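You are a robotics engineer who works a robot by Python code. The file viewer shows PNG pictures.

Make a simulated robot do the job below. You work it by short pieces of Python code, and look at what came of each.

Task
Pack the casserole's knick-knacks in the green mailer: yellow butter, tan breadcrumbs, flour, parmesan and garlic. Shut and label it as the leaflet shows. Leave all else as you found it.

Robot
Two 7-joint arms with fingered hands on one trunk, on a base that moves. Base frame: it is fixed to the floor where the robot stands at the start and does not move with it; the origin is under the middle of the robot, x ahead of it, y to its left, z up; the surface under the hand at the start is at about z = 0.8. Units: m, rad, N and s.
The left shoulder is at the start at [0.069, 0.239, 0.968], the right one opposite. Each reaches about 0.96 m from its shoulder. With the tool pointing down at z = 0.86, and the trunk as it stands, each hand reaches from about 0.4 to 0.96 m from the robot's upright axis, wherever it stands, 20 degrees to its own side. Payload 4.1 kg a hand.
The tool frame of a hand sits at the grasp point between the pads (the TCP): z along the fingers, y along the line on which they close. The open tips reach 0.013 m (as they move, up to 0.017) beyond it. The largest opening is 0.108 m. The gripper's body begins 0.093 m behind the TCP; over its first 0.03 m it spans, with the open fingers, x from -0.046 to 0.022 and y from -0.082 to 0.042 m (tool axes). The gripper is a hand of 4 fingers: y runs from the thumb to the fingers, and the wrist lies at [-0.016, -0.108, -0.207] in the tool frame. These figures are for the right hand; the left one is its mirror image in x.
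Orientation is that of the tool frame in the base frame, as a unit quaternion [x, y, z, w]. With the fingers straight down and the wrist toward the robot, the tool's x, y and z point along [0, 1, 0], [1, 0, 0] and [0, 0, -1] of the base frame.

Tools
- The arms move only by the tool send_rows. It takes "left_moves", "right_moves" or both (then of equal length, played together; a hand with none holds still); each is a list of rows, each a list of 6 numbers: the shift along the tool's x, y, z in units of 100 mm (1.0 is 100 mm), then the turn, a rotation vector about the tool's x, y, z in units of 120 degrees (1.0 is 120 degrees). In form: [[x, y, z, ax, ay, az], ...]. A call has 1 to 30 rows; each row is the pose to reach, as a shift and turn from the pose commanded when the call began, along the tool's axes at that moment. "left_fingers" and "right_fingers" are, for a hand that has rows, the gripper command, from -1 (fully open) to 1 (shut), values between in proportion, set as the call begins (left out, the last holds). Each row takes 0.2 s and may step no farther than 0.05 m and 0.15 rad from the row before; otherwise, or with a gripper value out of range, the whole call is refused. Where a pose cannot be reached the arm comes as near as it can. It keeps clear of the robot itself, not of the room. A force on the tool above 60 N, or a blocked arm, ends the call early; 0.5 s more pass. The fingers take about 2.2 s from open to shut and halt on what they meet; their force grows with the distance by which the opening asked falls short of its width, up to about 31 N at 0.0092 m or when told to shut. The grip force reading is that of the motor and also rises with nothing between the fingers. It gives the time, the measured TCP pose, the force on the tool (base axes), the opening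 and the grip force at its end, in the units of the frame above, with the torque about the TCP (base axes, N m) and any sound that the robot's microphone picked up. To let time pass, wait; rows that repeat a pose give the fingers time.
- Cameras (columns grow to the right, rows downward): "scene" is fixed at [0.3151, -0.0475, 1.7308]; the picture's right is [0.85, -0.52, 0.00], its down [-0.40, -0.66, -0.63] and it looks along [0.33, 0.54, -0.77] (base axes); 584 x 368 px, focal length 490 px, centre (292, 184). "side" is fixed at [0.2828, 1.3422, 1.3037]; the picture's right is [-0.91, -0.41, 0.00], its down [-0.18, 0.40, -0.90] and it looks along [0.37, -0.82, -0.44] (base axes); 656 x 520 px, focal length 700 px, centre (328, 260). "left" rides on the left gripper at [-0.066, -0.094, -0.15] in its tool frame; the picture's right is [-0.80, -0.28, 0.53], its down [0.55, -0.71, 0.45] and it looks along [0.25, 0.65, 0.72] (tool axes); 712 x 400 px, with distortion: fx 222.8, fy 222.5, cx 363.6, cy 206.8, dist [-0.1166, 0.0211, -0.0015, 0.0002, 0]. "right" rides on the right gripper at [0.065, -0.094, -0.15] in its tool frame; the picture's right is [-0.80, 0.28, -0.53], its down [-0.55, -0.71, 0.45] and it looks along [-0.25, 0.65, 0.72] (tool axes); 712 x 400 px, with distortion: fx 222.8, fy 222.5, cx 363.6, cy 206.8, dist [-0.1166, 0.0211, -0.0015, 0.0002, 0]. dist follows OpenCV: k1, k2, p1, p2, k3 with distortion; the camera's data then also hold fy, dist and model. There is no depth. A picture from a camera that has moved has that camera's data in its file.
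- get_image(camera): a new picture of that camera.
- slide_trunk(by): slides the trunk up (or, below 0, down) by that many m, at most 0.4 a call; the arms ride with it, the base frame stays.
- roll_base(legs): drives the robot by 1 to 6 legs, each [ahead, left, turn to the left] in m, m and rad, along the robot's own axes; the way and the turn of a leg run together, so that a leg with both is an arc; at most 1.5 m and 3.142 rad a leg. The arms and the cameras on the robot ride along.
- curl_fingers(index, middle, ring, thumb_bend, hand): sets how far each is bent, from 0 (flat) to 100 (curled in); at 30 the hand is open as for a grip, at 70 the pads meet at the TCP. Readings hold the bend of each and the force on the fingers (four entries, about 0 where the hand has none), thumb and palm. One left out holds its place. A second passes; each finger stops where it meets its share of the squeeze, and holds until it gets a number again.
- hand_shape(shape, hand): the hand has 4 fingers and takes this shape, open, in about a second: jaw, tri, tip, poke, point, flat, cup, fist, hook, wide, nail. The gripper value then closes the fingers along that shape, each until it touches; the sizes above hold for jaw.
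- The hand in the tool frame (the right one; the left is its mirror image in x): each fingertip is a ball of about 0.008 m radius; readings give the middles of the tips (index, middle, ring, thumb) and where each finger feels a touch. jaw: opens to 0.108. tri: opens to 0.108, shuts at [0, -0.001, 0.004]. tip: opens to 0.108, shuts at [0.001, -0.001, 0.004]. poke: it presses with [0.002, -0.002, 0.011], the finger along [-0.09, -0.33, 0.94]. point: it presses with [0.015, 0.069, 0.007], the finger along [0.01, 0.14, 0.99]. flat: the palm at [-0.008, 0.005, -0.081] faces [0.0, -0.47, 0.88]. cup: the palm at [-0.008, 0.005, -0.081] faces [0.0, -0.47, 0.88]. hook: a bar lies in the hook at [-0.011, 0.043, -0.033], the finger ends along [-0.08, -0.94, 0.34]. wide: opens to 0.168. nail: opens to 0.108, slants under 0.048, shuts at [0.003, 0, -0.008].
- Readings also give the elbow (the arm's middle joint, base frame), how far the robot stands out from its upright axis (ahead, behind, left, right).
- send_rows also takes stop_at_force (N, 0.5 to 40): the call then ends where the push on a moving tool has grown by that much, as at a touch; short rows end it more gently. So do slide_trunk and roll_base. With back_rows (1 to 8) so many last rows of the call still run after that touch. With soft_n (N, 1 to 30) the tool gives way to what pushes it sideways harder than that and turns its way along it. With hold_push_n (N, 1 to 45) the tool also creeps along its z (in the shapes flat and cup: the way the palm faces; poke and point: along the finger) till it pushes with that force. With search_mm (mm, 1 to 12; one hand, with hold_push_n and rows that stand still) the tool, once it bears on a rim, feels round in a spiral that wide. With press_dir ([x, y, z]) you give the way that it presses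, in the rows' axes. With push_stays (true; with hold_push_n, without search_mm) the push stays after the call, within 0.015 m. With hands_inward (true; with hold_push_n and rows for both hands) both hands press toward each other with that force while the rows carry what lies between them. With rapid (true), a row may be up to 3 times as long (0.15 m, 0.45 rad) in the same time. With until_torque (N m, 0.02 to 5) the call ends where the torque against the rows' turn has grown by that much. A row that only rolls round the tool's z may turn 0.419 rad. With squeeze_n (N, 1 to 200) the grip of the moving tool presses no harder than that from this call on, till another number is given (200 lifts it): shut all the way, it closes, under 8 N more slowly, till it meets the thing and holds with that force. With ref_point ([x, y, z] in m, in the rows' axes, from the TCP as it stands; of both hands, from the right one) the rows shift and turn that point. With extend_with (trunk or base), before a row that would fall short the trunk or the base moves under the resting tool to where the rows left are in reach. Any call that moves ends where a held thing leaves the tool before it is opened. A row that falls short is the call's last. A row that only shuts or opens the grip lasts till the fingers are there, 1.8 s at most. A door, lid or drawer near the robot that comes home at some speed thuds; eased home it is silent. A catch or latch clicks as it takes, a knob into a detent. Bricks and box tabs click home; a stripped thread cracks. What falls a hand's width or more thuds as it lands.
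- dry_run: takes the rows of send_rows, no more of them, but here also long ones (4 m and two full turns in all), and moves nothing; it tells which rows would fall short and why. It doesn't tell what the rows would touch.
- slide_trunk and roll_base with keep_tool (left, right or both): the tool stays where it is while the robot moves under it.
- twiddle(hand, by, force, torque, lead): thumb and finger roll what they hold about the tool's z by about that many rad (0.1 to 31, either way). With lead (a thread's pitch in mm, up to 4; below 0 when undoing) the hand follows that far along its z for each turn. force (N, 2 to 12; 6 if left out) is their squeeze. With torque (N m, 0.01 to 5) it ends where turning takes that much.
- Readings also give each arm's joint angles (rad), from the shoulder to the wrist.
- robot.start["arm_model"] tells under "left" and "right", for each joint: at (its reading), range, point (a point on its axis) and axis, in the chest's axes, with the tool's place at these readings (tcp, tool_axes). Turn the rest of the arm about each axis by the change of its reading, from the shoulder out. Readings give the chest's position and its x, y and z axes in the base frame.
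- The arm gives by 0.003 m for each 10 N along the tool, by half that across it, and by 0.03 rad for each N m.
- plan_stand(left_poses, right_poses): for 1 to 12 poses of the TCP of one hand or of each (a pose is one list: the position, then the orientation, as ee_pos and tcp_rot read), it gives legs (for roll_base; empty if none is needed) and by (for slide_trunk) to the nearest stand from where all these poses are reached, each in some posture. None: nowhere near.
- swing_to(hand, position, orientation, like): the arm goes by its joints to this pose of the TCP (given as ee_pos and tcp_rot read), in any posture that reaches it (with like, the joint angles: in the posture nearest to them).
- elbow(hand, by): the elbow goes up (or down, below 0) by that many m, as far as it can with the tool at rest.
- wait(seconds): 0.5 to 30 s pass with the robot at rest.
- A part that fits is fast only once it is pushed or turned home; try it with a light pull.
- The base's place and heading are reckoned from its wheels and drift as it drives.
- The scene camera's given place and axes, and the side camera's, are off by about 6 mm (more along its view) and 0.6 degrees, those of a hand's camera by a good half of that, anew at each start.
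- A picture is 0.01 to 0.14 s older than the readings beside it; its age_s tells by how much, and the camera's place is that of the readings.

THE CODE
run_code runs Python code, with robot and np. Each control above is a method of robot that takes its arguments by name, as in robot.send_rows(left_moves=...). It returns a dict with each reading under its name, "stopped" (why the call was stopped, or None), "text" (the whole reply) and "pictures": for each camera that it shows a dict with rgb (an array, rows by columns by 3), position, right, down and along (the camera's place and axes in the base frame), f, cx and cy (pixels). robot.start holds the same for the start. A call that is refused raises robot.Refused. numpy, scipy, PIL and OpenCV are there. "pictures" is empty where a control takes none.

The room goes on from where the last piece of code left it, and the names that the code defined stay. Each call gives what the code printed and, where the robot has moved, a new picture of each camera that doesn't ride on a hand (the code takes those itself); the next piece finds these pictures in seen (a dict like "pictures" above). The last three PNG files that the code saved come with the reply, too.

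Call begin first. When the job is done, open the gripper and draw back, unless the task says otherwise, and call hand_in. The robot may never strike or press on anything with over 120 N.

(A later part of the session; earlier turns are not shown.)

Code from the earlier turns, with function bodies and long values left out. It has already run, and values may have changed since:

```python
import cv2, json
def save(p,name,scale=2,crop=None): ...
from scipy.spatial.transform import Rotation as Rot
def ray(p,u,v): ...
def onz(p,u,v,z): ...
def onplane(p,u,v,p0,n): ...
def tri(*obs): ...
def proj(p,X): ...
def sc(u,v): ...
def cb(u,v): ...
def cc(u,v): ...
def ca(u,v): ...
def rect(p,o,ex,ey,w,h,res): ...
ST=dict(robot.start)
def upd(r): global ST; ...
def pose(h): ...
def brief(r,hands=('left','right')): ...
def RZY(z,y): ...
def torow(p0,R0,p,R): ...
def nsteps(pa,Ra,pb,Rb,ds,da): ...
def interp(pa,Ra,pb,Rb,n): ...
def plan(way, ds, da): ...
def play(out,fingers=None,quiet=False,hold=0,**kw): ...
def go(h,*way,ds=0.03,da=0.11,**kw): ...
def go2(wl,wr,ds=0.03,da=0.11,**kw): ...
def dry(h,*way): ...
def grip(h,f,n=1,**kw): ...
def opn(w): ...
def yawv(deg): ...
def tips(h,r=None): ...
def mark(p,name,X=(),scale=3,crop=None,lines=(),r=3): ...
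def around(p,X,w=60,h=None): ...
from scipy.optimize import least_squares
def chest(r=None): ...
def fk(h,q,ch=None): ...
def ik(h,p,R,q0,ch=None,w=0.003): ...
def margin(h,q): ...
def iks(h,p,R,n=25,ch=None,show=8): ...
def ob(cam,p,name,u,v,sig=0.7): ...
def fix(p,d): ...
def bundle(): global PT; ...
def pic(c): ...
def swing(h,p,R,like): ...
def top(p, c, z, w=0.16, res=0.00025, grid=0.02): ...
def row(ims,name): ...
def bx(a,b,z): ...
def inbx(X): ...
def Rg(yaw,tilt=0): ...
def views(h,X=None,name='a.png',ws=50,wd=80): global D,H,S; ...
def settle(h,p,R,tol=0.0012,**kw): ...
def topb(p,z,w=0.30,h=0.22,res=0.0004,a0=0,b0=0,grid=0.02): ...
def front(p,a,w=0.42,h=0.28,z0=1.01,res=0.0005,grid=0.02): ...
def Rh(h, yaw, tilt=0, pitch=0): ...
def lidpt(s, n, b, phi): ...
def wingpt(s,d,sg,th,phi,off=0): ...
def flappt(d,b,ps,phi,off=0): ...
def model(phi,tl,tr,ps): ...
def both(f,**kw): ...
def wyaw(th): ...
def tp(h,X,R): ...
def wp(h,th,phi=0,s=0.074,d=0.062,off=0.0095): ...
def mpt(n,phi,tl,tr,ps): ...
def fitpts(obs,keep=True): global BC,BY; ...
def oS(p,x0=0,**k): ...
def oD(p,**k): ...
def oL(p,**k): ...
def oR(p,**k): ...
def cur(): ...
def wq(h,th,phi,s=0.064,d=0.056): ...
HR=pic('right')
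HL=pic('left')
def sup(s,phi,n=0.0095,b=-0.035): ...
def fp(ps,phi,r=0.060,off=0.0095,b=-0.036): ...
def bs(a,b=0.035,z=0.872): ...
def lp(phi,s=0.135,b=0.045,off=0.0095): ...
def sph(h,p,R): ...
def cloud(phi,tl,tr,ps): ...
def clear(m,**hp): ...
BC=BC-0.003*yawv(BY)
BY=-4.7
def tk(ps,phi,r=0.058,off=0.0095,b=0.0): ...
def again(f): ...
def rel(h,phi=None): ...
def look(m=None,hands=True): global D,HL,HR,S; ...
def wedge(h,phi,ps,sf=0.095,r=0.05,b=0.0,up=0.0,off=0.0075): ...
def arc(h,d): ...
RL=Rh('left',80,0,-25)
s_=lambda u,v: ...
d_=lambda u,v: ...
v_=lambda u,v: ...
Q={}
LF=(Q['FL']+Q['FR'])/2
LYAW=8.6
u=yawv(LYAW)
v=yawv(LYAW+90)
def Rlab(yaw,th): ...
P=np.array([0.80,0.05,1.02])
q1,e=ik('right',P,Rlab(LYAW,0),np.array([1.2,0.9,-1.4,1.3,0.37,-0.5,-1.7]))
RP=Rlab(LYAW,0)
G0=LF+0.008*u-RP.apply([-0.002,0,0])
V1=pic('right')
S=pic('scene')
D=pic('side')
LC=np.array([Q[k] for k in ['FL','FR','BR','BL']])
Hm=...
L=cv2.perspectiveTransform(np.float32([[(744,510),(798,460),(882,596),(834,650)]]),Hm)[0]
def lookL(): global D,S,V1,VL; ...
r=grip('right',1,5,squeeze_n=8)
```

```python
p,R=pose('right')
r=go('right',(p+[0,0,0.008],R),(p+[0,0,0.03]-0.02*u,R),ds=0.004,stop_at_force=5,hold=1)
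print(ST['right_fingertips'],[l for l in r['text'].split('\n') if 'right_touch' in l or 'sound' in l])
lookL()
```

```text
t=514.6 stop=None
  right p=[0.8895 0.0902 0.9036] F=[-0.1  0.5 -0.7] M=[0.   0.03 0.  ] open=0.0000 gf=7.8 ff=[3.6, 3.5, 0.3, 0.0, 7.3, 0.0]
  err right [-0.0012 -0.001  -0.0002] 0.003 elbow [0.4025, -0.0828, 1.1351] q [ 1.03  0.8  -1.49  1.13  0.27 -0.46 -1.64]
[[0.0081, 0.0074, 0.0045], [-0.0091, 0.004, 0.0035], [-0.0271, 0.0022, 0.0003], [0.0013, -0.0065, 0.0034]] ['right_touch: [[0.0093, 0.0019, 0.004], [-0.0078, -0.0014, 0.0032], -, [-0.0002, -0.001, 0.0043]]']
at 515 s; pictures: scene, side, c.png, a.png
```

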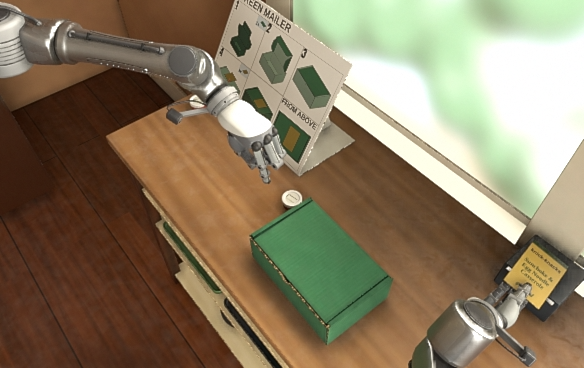

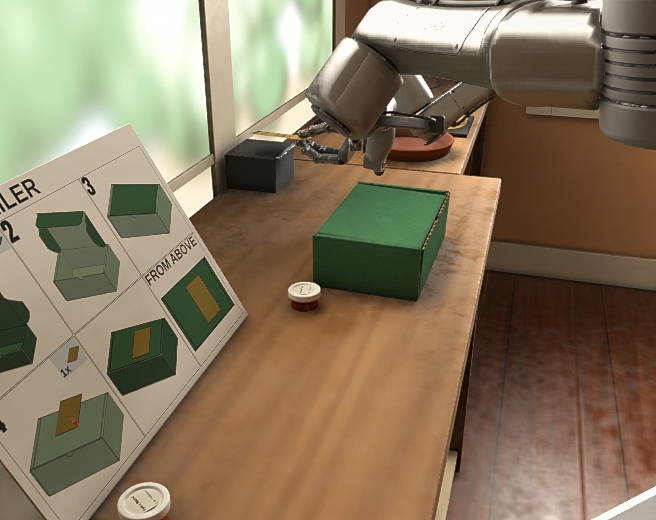

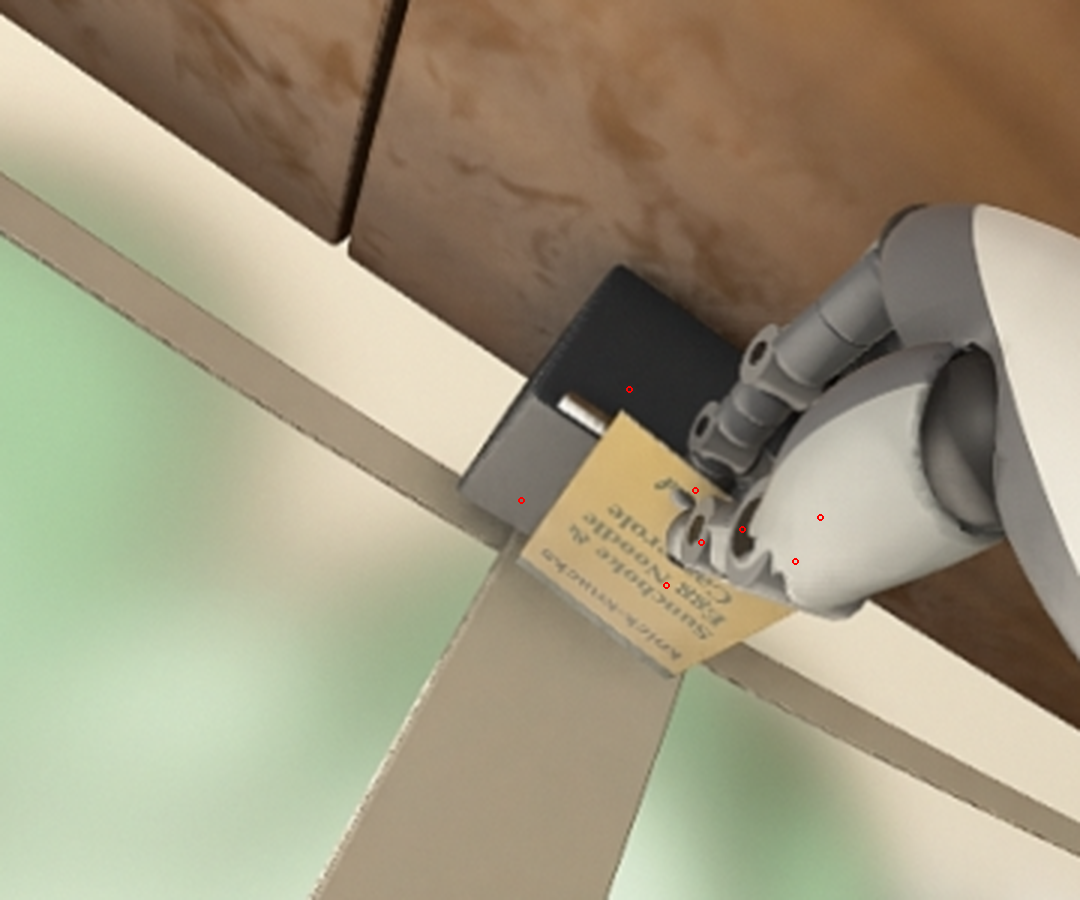

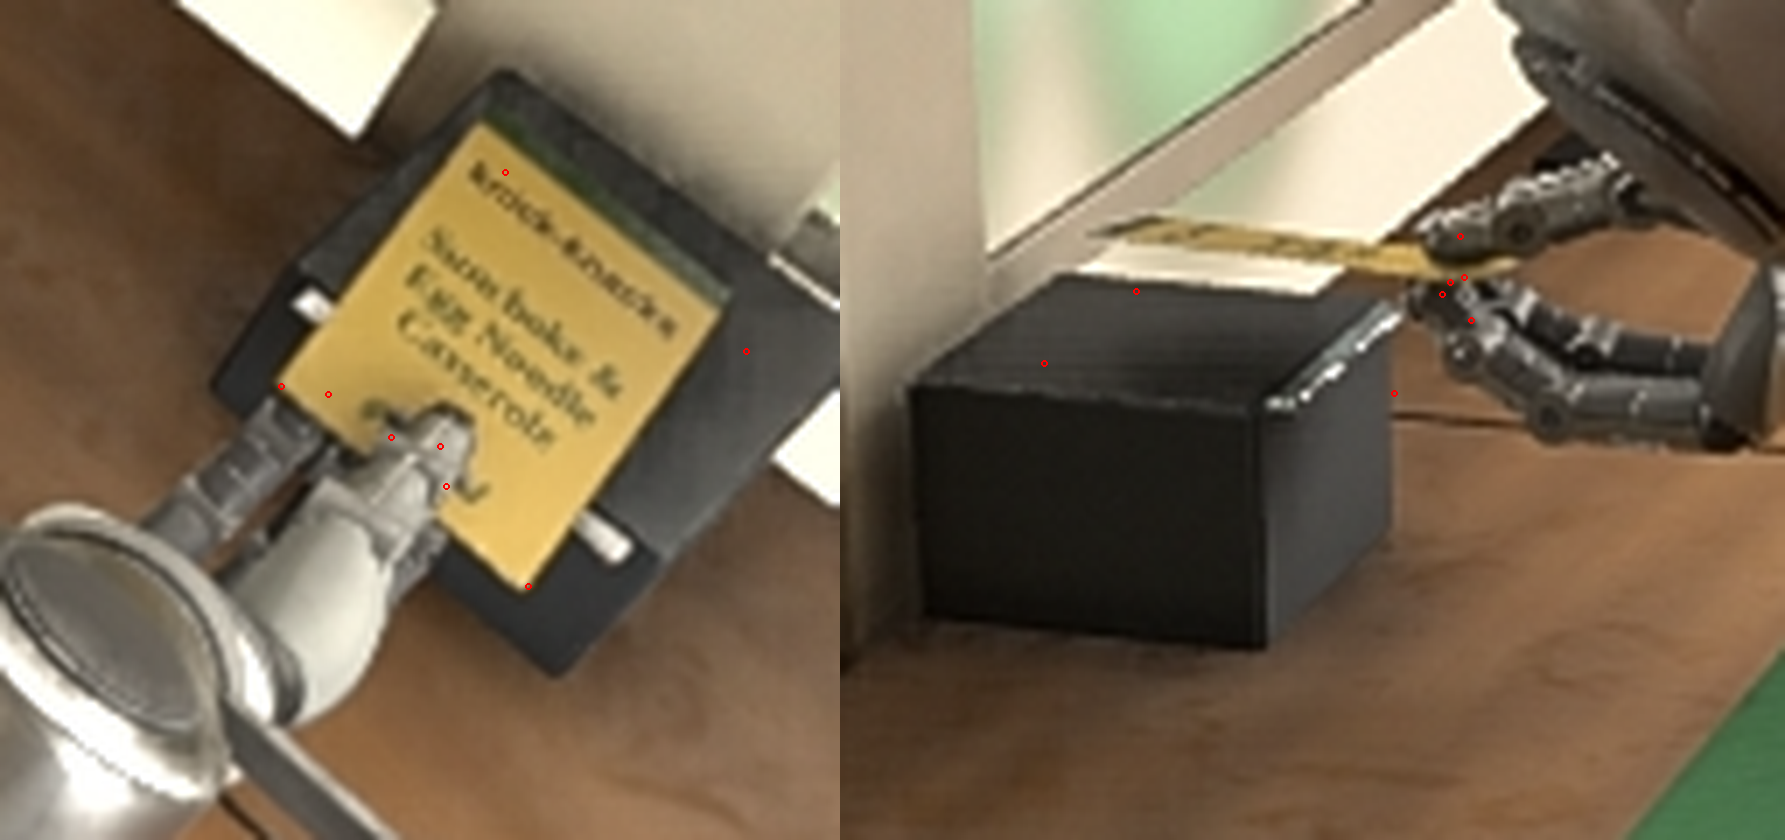

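```python
p,R=pose('right')
Rw=Rlab(BY+1,25)
W=[(p+[0,0,0.06]-0.06*u,R),(np.array([0.68,0.2,0.99]),Rlab(BY+8,15)),(bx(-0.04,-0.019,0.965),Rw)]
dry('right',*W)
go('left',tp('left',bx(0.05,0.13,0.99),RL),quiet=True)
r=go('right',*W,ds=0.018,da=0.05,hold=2)
print(ST['right_fingertips'],[l for l in r['text'].split('\n') if 'right_touch' in l or 'sound' in l])
def lookB(X=(),ln=()):
    global S,D,HL,HR
    S=pic('scene');D=pic('side');HL=pic('left');HR=pic('right')
    row([mark(S,None,X,5,(240,180,410,350),ln),mark(D,None,X,5,(300,130,470,300),ln)],'a.png')
    mark(HL,'b.png',X,3,(280,100,640,400),ln);mark(HR,'c.png',X,3,(120,80,480,380),ln)
TG=[bx(a,b-0.019,0.884) for a,b in [(-0.0555,0.038),(-0.0555,-0.038),(0.0555,-0.038),(0.0555,0.038),(-0.0555,0.038)]]
lookB((),[TG]+model(90,90,90,90)[:1])
```

```text
every row is in reach
right fingertips at the last pose, as now bent (base frame): [[0.58, 0.326, 0.957], [0.578, 0.343, 0.96], [0.574, 0.361, 0.964], [0.584, 0.334, 0.97]]
t=522.5 stop=None
  right p=[0.5786 0.3344 0.9642] F=[-0.1 -0.6 -0.1] M=[0.   0.   0.04] open=0.0000 gf=8.2 ff=[3.3, 3.7, 0.1, 0.0, 7.1, 0.0]
  err right [ 0.0008  0.0006 -0.0008] 0.006 elbow [0.4473, -0.0051, 1.2032] q [ 1.29  0.66 -1.55  2.12  0.77 -1.47 -1.29]
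[[0.0081, 0.0074, 0.0045], [-0.0095, 0.004, 0.003], [-0.0271, 0.0022, 0.0003], [0.0013, -0.0065, 0.0034]] ['right_touch: [[0.009, 0.0012, 0.0045], [-0.0081, -0.0021, 0.0036], -, [-0.0001, -0.0009, 0.002]]']
at 523 s; pictures: scene, side, a.png, b.png, c.png
```

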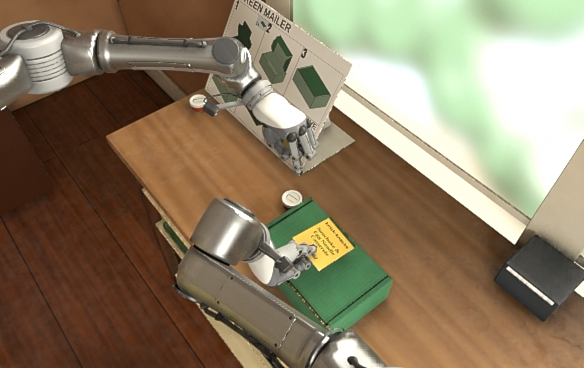

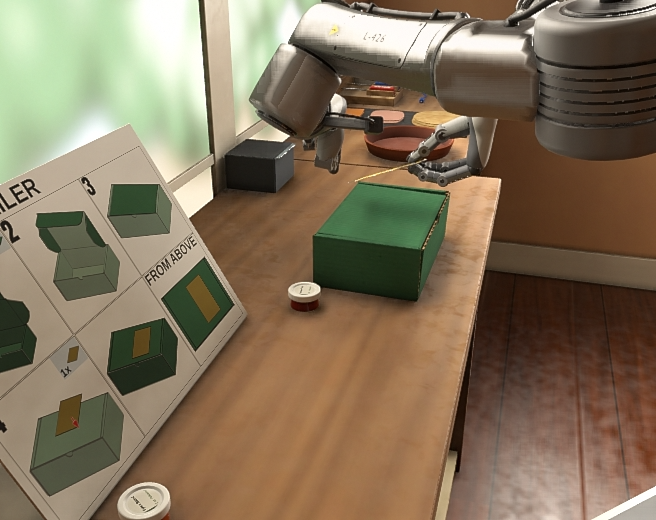

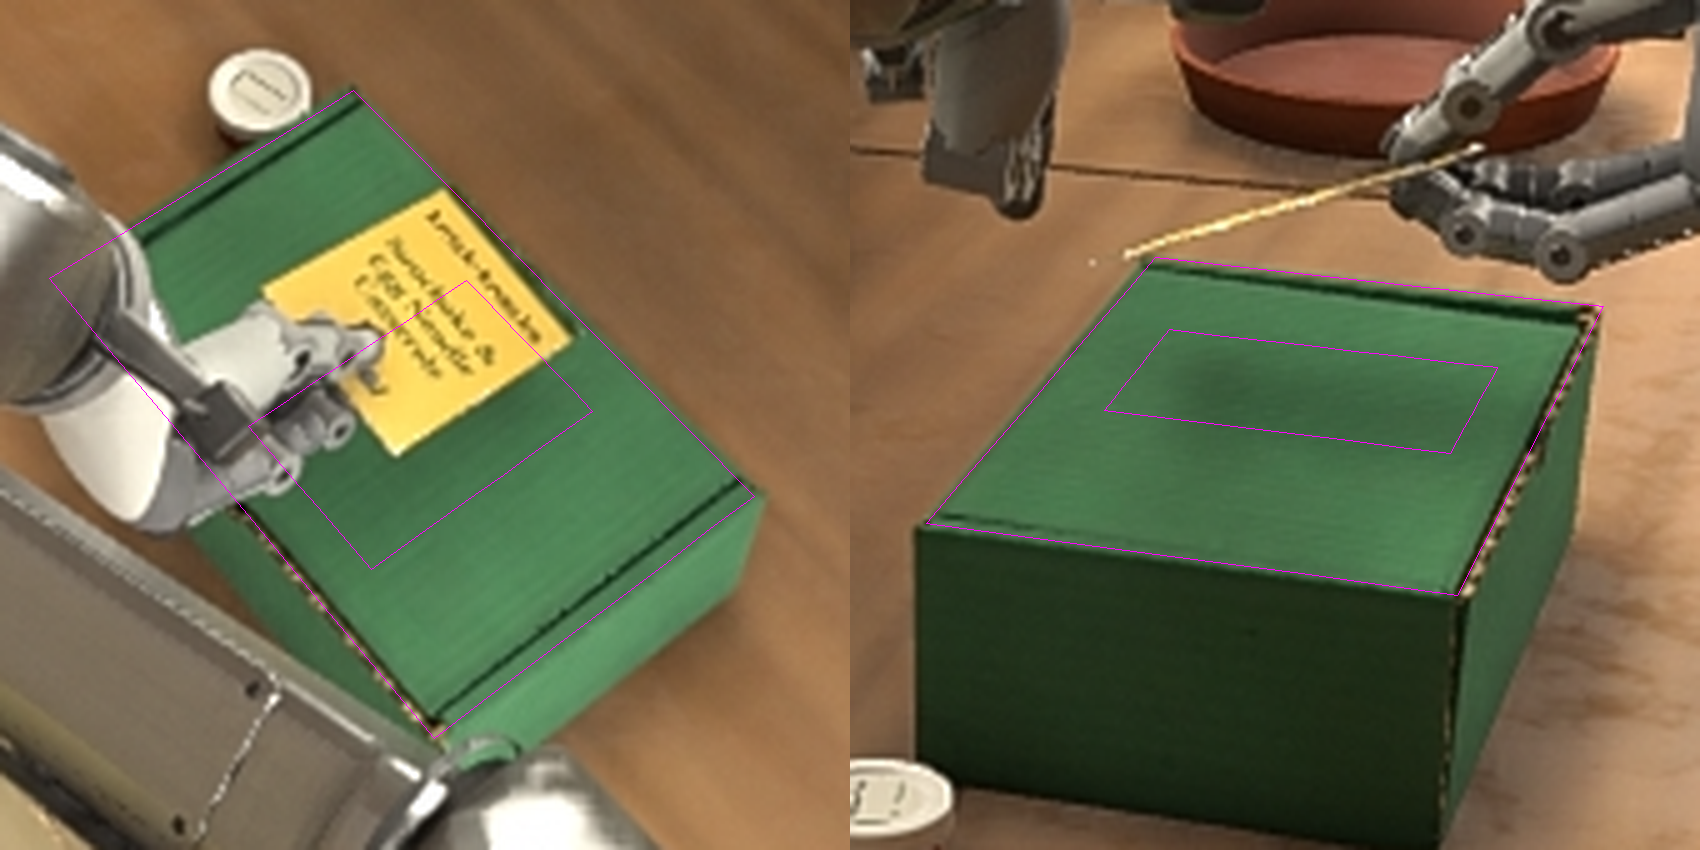

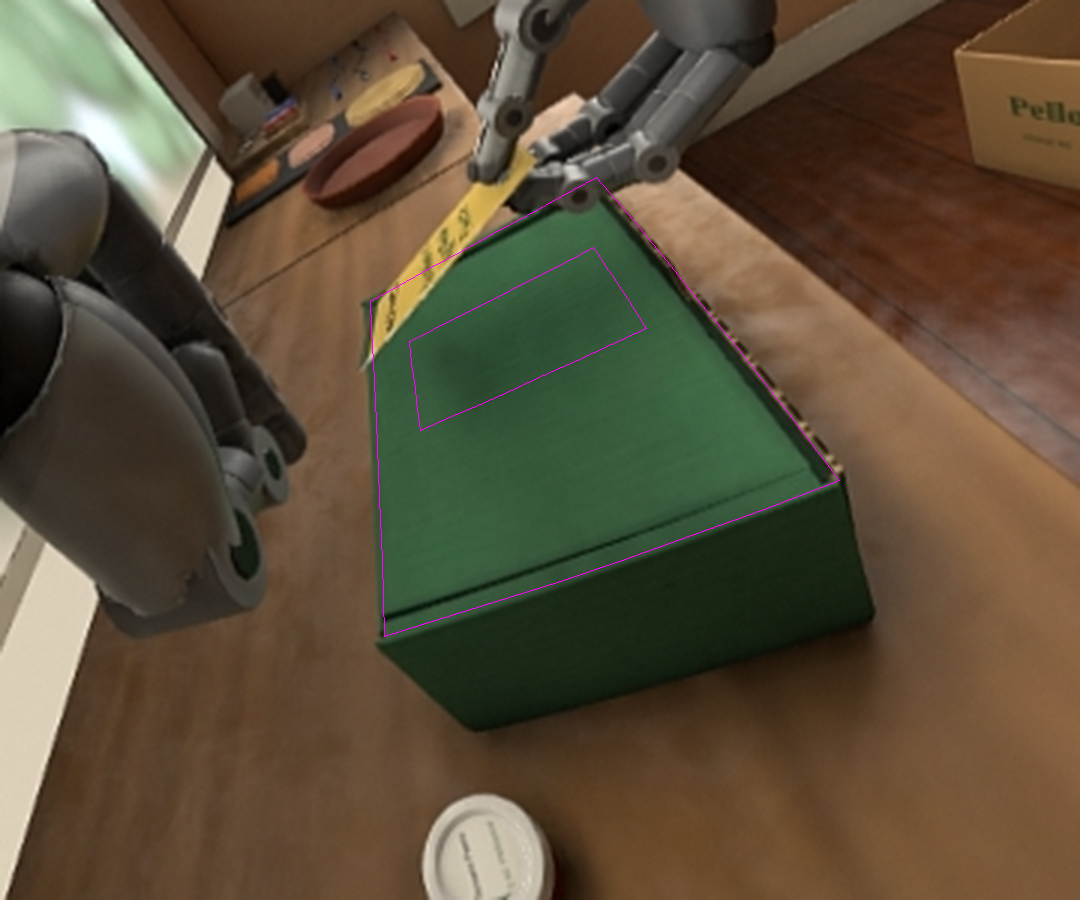

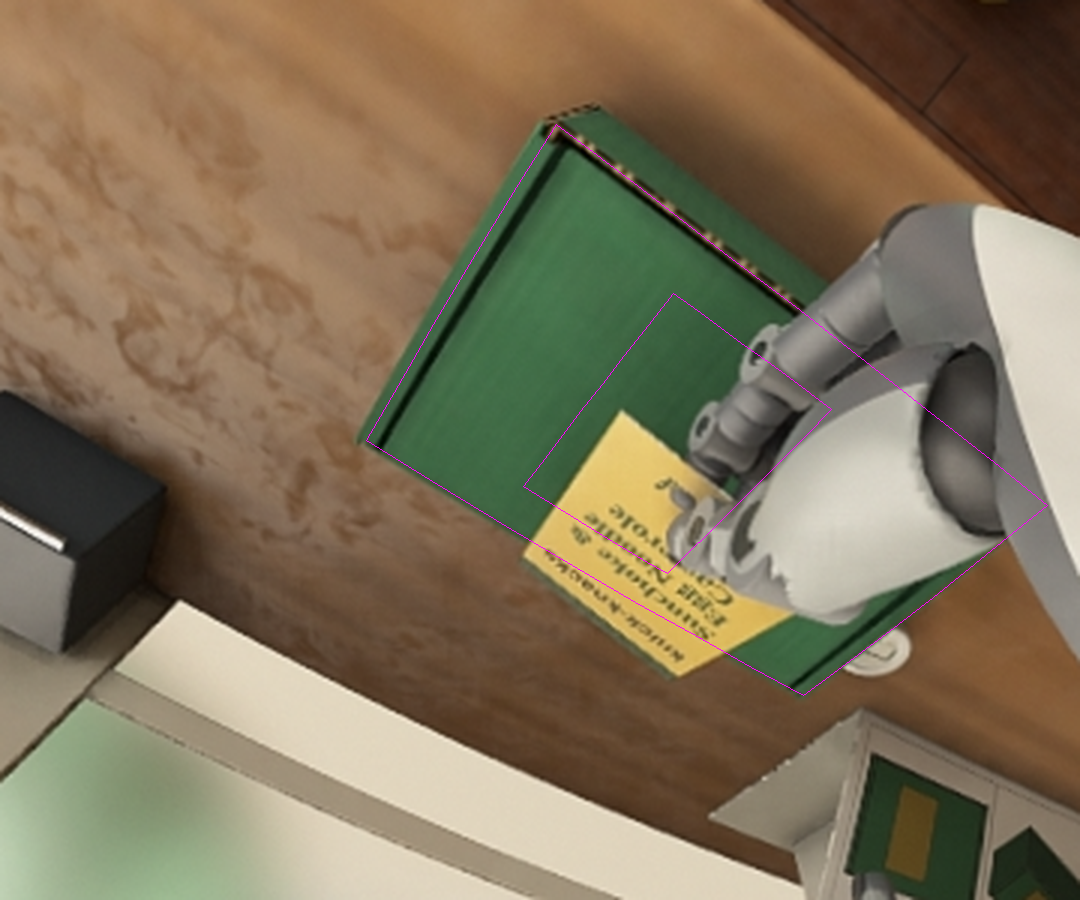

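```python
s_=lambda u,v:(S,240+u/5,180+v/5);d_=lambda u,v:(D,300+(u-850)/5,130+v/5);r_=lambda u,v:(HR,120+u/3,80+v/3);l_=lambda u,v:(HL,280+u/3,100+v/3)
LY,LWd,LT=0.107,0.0763,0.113
LP={'FL':(0,LWd/2,0),'FR':(0,-LWd/2,0),'BL':(LY,LWd/2,0),'BR':(LY,-LWd/2,0)}
def fitlab(obs,x0):
    f=lambda x:np.concatenate([proj(o[0],x[:3]+Rot.from_rotvec(x[3:]).apply(LP[n]))-o[1:] for n,o in obs])
    s=least_squares(f,x0,loss='soft_l1');print('res',np.round(np.linalg.norm(s.fun.reshape(-1,2),axis=1),1))
    o,R=s.x[:3],Rot.from_rotvec(s.x[3:])
    print('near mid',inbx(o),'far mid',inbx(o+R.apply([LT,0,0])),'yaw,pitch,roll',np.round((Rot.from_euler('z',-BY,degrees=True)*R).as_euler('ZYX',degrees=True),1))
    return o,R
ob=[('BL',s_(354,86)),('BR',s_(765,495)),('FR',s_(441,743)),('BL',l_(377,643)),('FL',l_(846,477)),('BR',l_(362,302)),('FR',r_(543,123)),('BR',r_(359,439)),('BL',r_(805,697)),('BL',d_(915,529)),('FL',d_(1463,600)),('FR',d_(1602,305)),('BR',d_(1143,256))]
def fitbox(ob):
    global BC,BY
    def f(x):
        return np.concatenate([proj(o[0],np.r_[x[:2],x[5]]+(1 if n[0]=='B' else -1)*x[3]*yawv(x[2])+(1 if n[1]=='L' else -1)*x[4]*yawv(x[2]+90))-o[1:] for n,o in ob])
    s=least_squares(f,[BC[0],BC[1],BY,0.079,0.122,0.885],loss='soft_l1');print(s.x,np.round(np.linalg.norm(s.fun.reshape(-1,2),axis=1),1))
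    BC=np.r_[s.x[:2],0];BY=s.x[2]
fitbox(ob)
o,RLb=fitlab([('FL',s_(262,288)),('FR',s_(396,457)),('BL',s_(443,187)),('BR',s_(576,337)),('FR',r_(621,409)),('BR',r_(523,557)),('BL',r_(680,677)),('FR',l_(524,149)),('BL',l_(372,358)),('BR',l_(372,306)),('BL',d_(1122,257)),('FR',d_(1483,147))],np.r_[pose('right')[0],0,0.35,0.1])
p,R=pose('right');oT=R.inv().apply(o-p);RT=R.inv()*RLb;print(oT)
```

```text
[0.6176 0.3558 6.2958 0.0809 0.124  0.8844] [0.2 0.5 0.8 1.2 1.  0.9 0.9 2.1 0.6 0.6 0.4 0.3 0.2]
res [1.8 0.9 1.1 0.7 0.5 0.8 0.8 3.4 1.3 2.2 1.6 0.4]
near mid [-0.0504 -0.0188  0.9662] far mid [ 0.0555 -0.0062  0.9289] yaw,pitch,roll [ 6.8 19.3 14.1]
[ 0.0017  0.002  -0.0092]
at 523 s; pictures: none, as the robot has not moved
```

```python
def labpose(al,dz,a=0.0565,b=-0.019):
    Rl=Rot.from_euler('ZYX',[BY,al,0],degrees=True);o=bx(a,b,0.8845+dz)-Rl.apply([LT,0,0])
    R=Rl*RT.inv();return o-R.apply(oT),R
KN=np.array([(0.01,0.018,-0.013,0.009),(-0.028,0.014,-0.016,0.009),(0.01,0.029,-0.035,0.011),(-0.01,0.027,-0.035,0.011),(-0.03,0.024,-0.036,0.011),(0.011,0.025,-0.075,0.014),(-0.036,0.022,-0.075,0.015)])
for al in (18,20,22,25):
    p,R=labpose(al,0);print(al,inbx(p),[(round(inbx(x)[0],3),round(x[2]-k[3]-0.8845,4)) for x,k in zip(p+R.apply(KN[:,:3]),KN)])
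dry('right',labpose(22,0.015),labpose(22,0))
r=go('right',labpose(22,0.015),ds=0.006,da=0.03,hold=2)
TG=[bx(a,b-0.019,0.8845) for a,b in [(-0.0565,0.038),(-0.0565,-0.038),(0.0565,-0.038),(0.0565,0.038),(-0.0565,0.038)]]
def labln():
    p,R=pose('right');return [p+R.apply(oT+RT.apply(x)) for x in [(0,LWd/2,0),(0,-LWd/2,0),(LT,-LWd/2,0),(LT,LWd/2,0),(0,LWd/2,0)]]
lookB((),[TG,labln()])
```

```text
18 [-0.0416 -0.0181  0.9174] [(np.float64(-0.061), np.float64(0.0148)), (np.float64(-0.061), np.float64(0.0108)), (np.float64(-0.085), np.float64(0.011)), (np.float64(-0.084), np.float64(0.0083)), (np.float64(-0.083), np.float64(0.0068)), (np.float64(-0.121), np.float64(0.0267)), (np.float64(-0.118), np.float64(0.0176))]
20 [-0.0404 -0.0181  0.9208] [(np.float64(-0.06), np.float64(0.0189)), (np.float64(-0.06), np.float64(0.0149)), (np.float64(-0.085), np.float64(0.016)), (np.float64(-0.083), np.float64(0.0132)), (np.float64(-0.082), np.float64(0.0116)), (np.float64(-0.119), np.float64(0.0328)), (np.float64(-0.117), np.float64(0.0237))]
22 [-0.0391 -0.0181  0.9242] [(np.float64(-0.059), np.float64(0.023)), (np.float64(-0.059), np.float64(0.019)), (np.float64(-0.084), np.float64(0.0209)), (np.float64(-0.082), np.float64(0.018)), (np.float64(-0.081), np.float64(0.0165)), (np.float64(-0.118), np.float64(0.0389)), (np.float64(-0.115), np.float64(0.0297))]
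25 [-0.0369 -0.0181  0.9291] [(np.float64(-0.057), np.float64(0.029)), (np.float64(-0.057), np.float64(0.025)), (np.float64(-0.082), np.float64(0.0282)), (np.float64(-0.081), np.float64(0.0252)), (np.float64(-0.08), np.float64(0.0236)), (np.float64(-0.115), np.float64(0.048)), (np.float64(-0.113), np.float64(0.0386))]
every row is in reach
right fingertips at the last pose, as now bent (base frame): [[0.582, 0.324, 0.918], [0.581, 0.343, 0.917], [0.578, 0.36, 0.916], [0.587, 0.335, 0.929]]
t=525.0 stop=None
  right p=[0.5806 0.3336 0.9399] F=[ 0.4 -0.4 -0.3] M=[-0.03  0.04 -0.02] open=0.0000 gf=7.5 ff=[3.4, 3.7, 0.1, 0.0, 7.1, 0.1]
  err right [-0.0002  0.      0.0007] 0.011 elbow [0.4553, 0.0474, 1.2055] q [ 1.34  0.53 -1.62  2.    0.88 -1.62 -1.32]
at 525 s; pictures: scene, side, a.png, b.png, c.png
```

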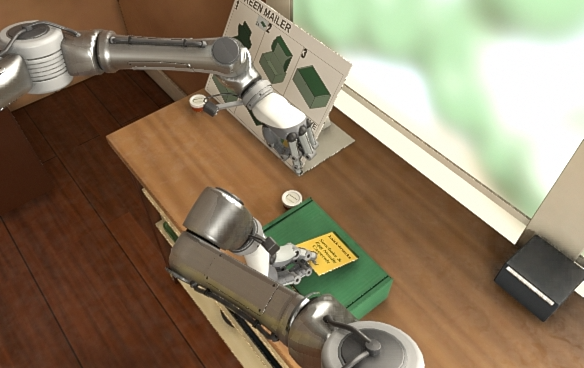

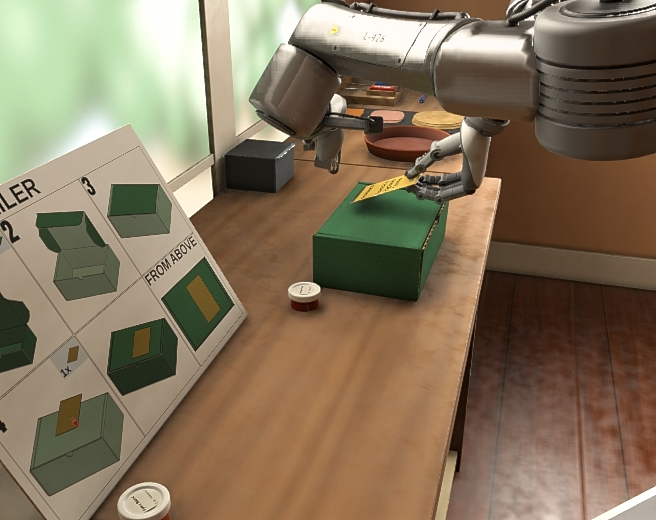

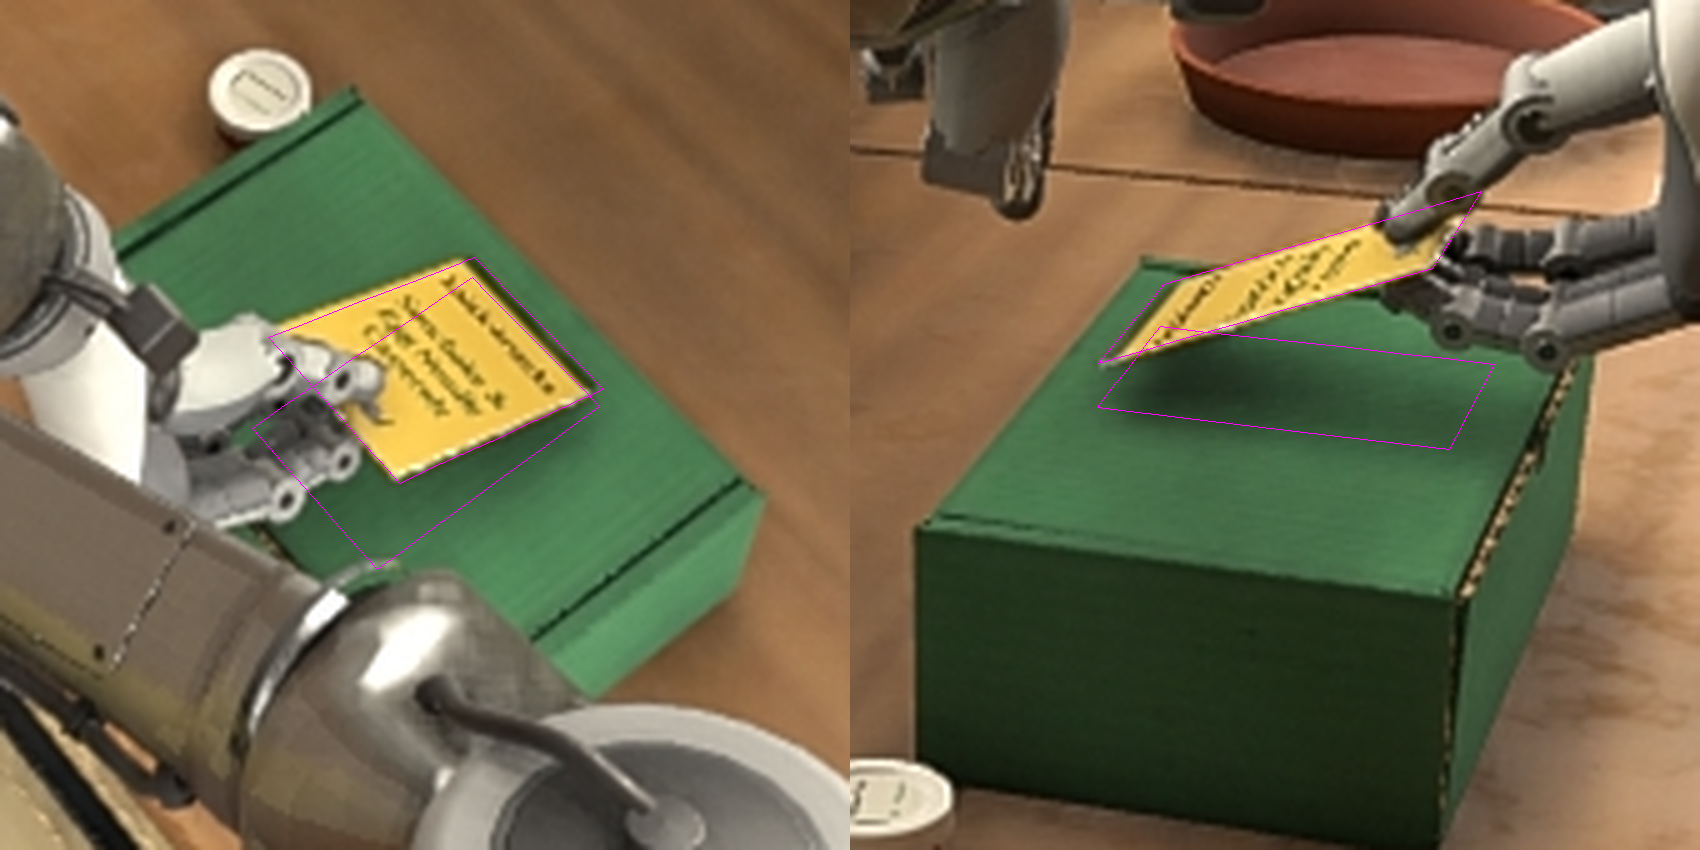

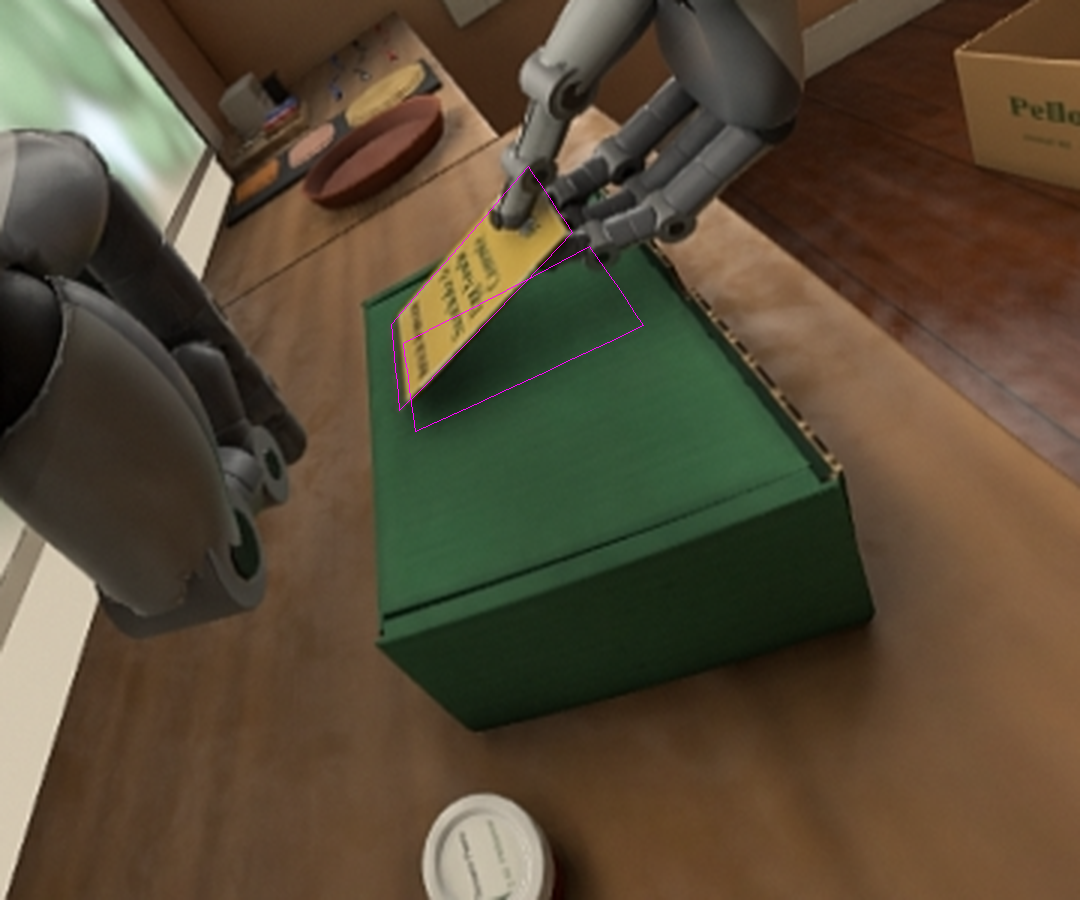

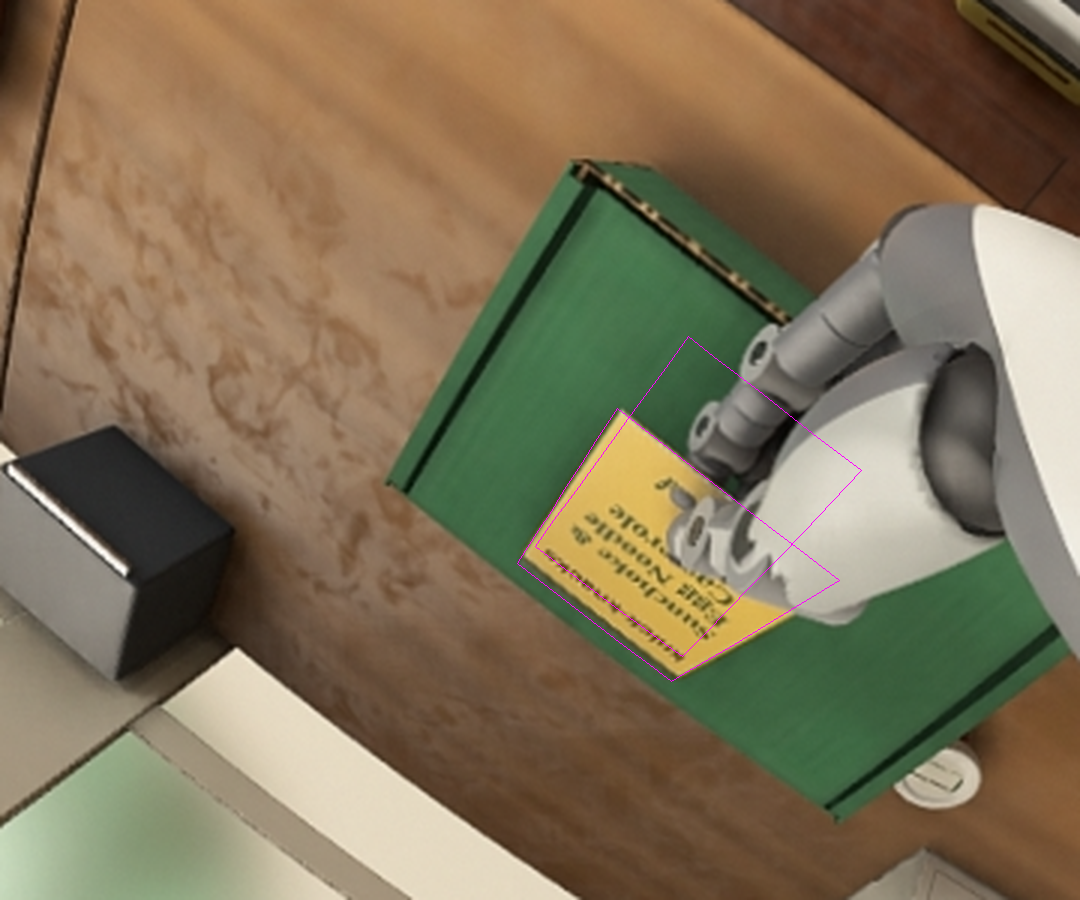

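```python
RL2=Rh('left',80,0,-12)
dry('left',tp('left',bx(0.046,0.03,0.96),RL2),tp('left',bx(0.046,-0.019,0.92),RL2),tp('left',bx(0.046,-0.019,0.89),RL2))
go('left',tp('left',bx(0.046,0.03,0.96),RL2),tp('left',bx(0.046,-0.019,0.93),RL2),ds=0.02)
r=go('right',labpose(19,0.003),labpose(19,0.0),ds=0.003,da=0.02,hold=2,stop_at_force=2.5)
print([inbx(x) for x in labln()[:4]])
lookB((),[TG,labln()])
```

```text
every row is in reach
left fingertips at the last pose, as now bent (base frame): [[0.664, 0.339, 0.89], [0.671, 0.358, 0.941], [0.685, 0.368, 0.949], [0.656, 0.352, 0.935]]
t=527.3 stop=None
  left p=[0.6656 0.3417 0.9315] F=[ 0.   0.6 -0.1] M=[ 0.04  0.01 -0.01] open=0.0000 gf=0.1 ff=[0.1, 0.0, 0.1, 0.1, 0.0, 0.0]
  err left [-0.0019 -0.0005 -0.0016] 0.01 elbow [0.375, 0.6825, 1.2224] q [ 1.37  0.58 -1.44  1.35  2.05 -0.59 -0.71]
t=529.6 stop=None
  right p=[0.5762 0.3324 0.918 ] F=[0.3 0.4 0. ] M=[-0.04 -0.01 -0.03] open=0.0000 gf=8.1 ff=[3.3, 3.8, 0.0, 0.1, 7.3, 0.0]
  err right [-0.0026 -0.0009 -0.0011] 0.004 elbow [0.4519, 0.0499, 1.1858] q [ 1.31  0.51 -1.67  1.99  0.77 -1.61 -1.28]
[array([-0.0532,  0.0185,  0.9201]), array([-0.053 , -0.0578,  0.9202]), array([ 0.0538, -0.0576,  0.8832]), array([0.0536, 0.0187, 0.8831])]
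at 530 s; pictures: scene, side, a.png, b.png, c.png
```

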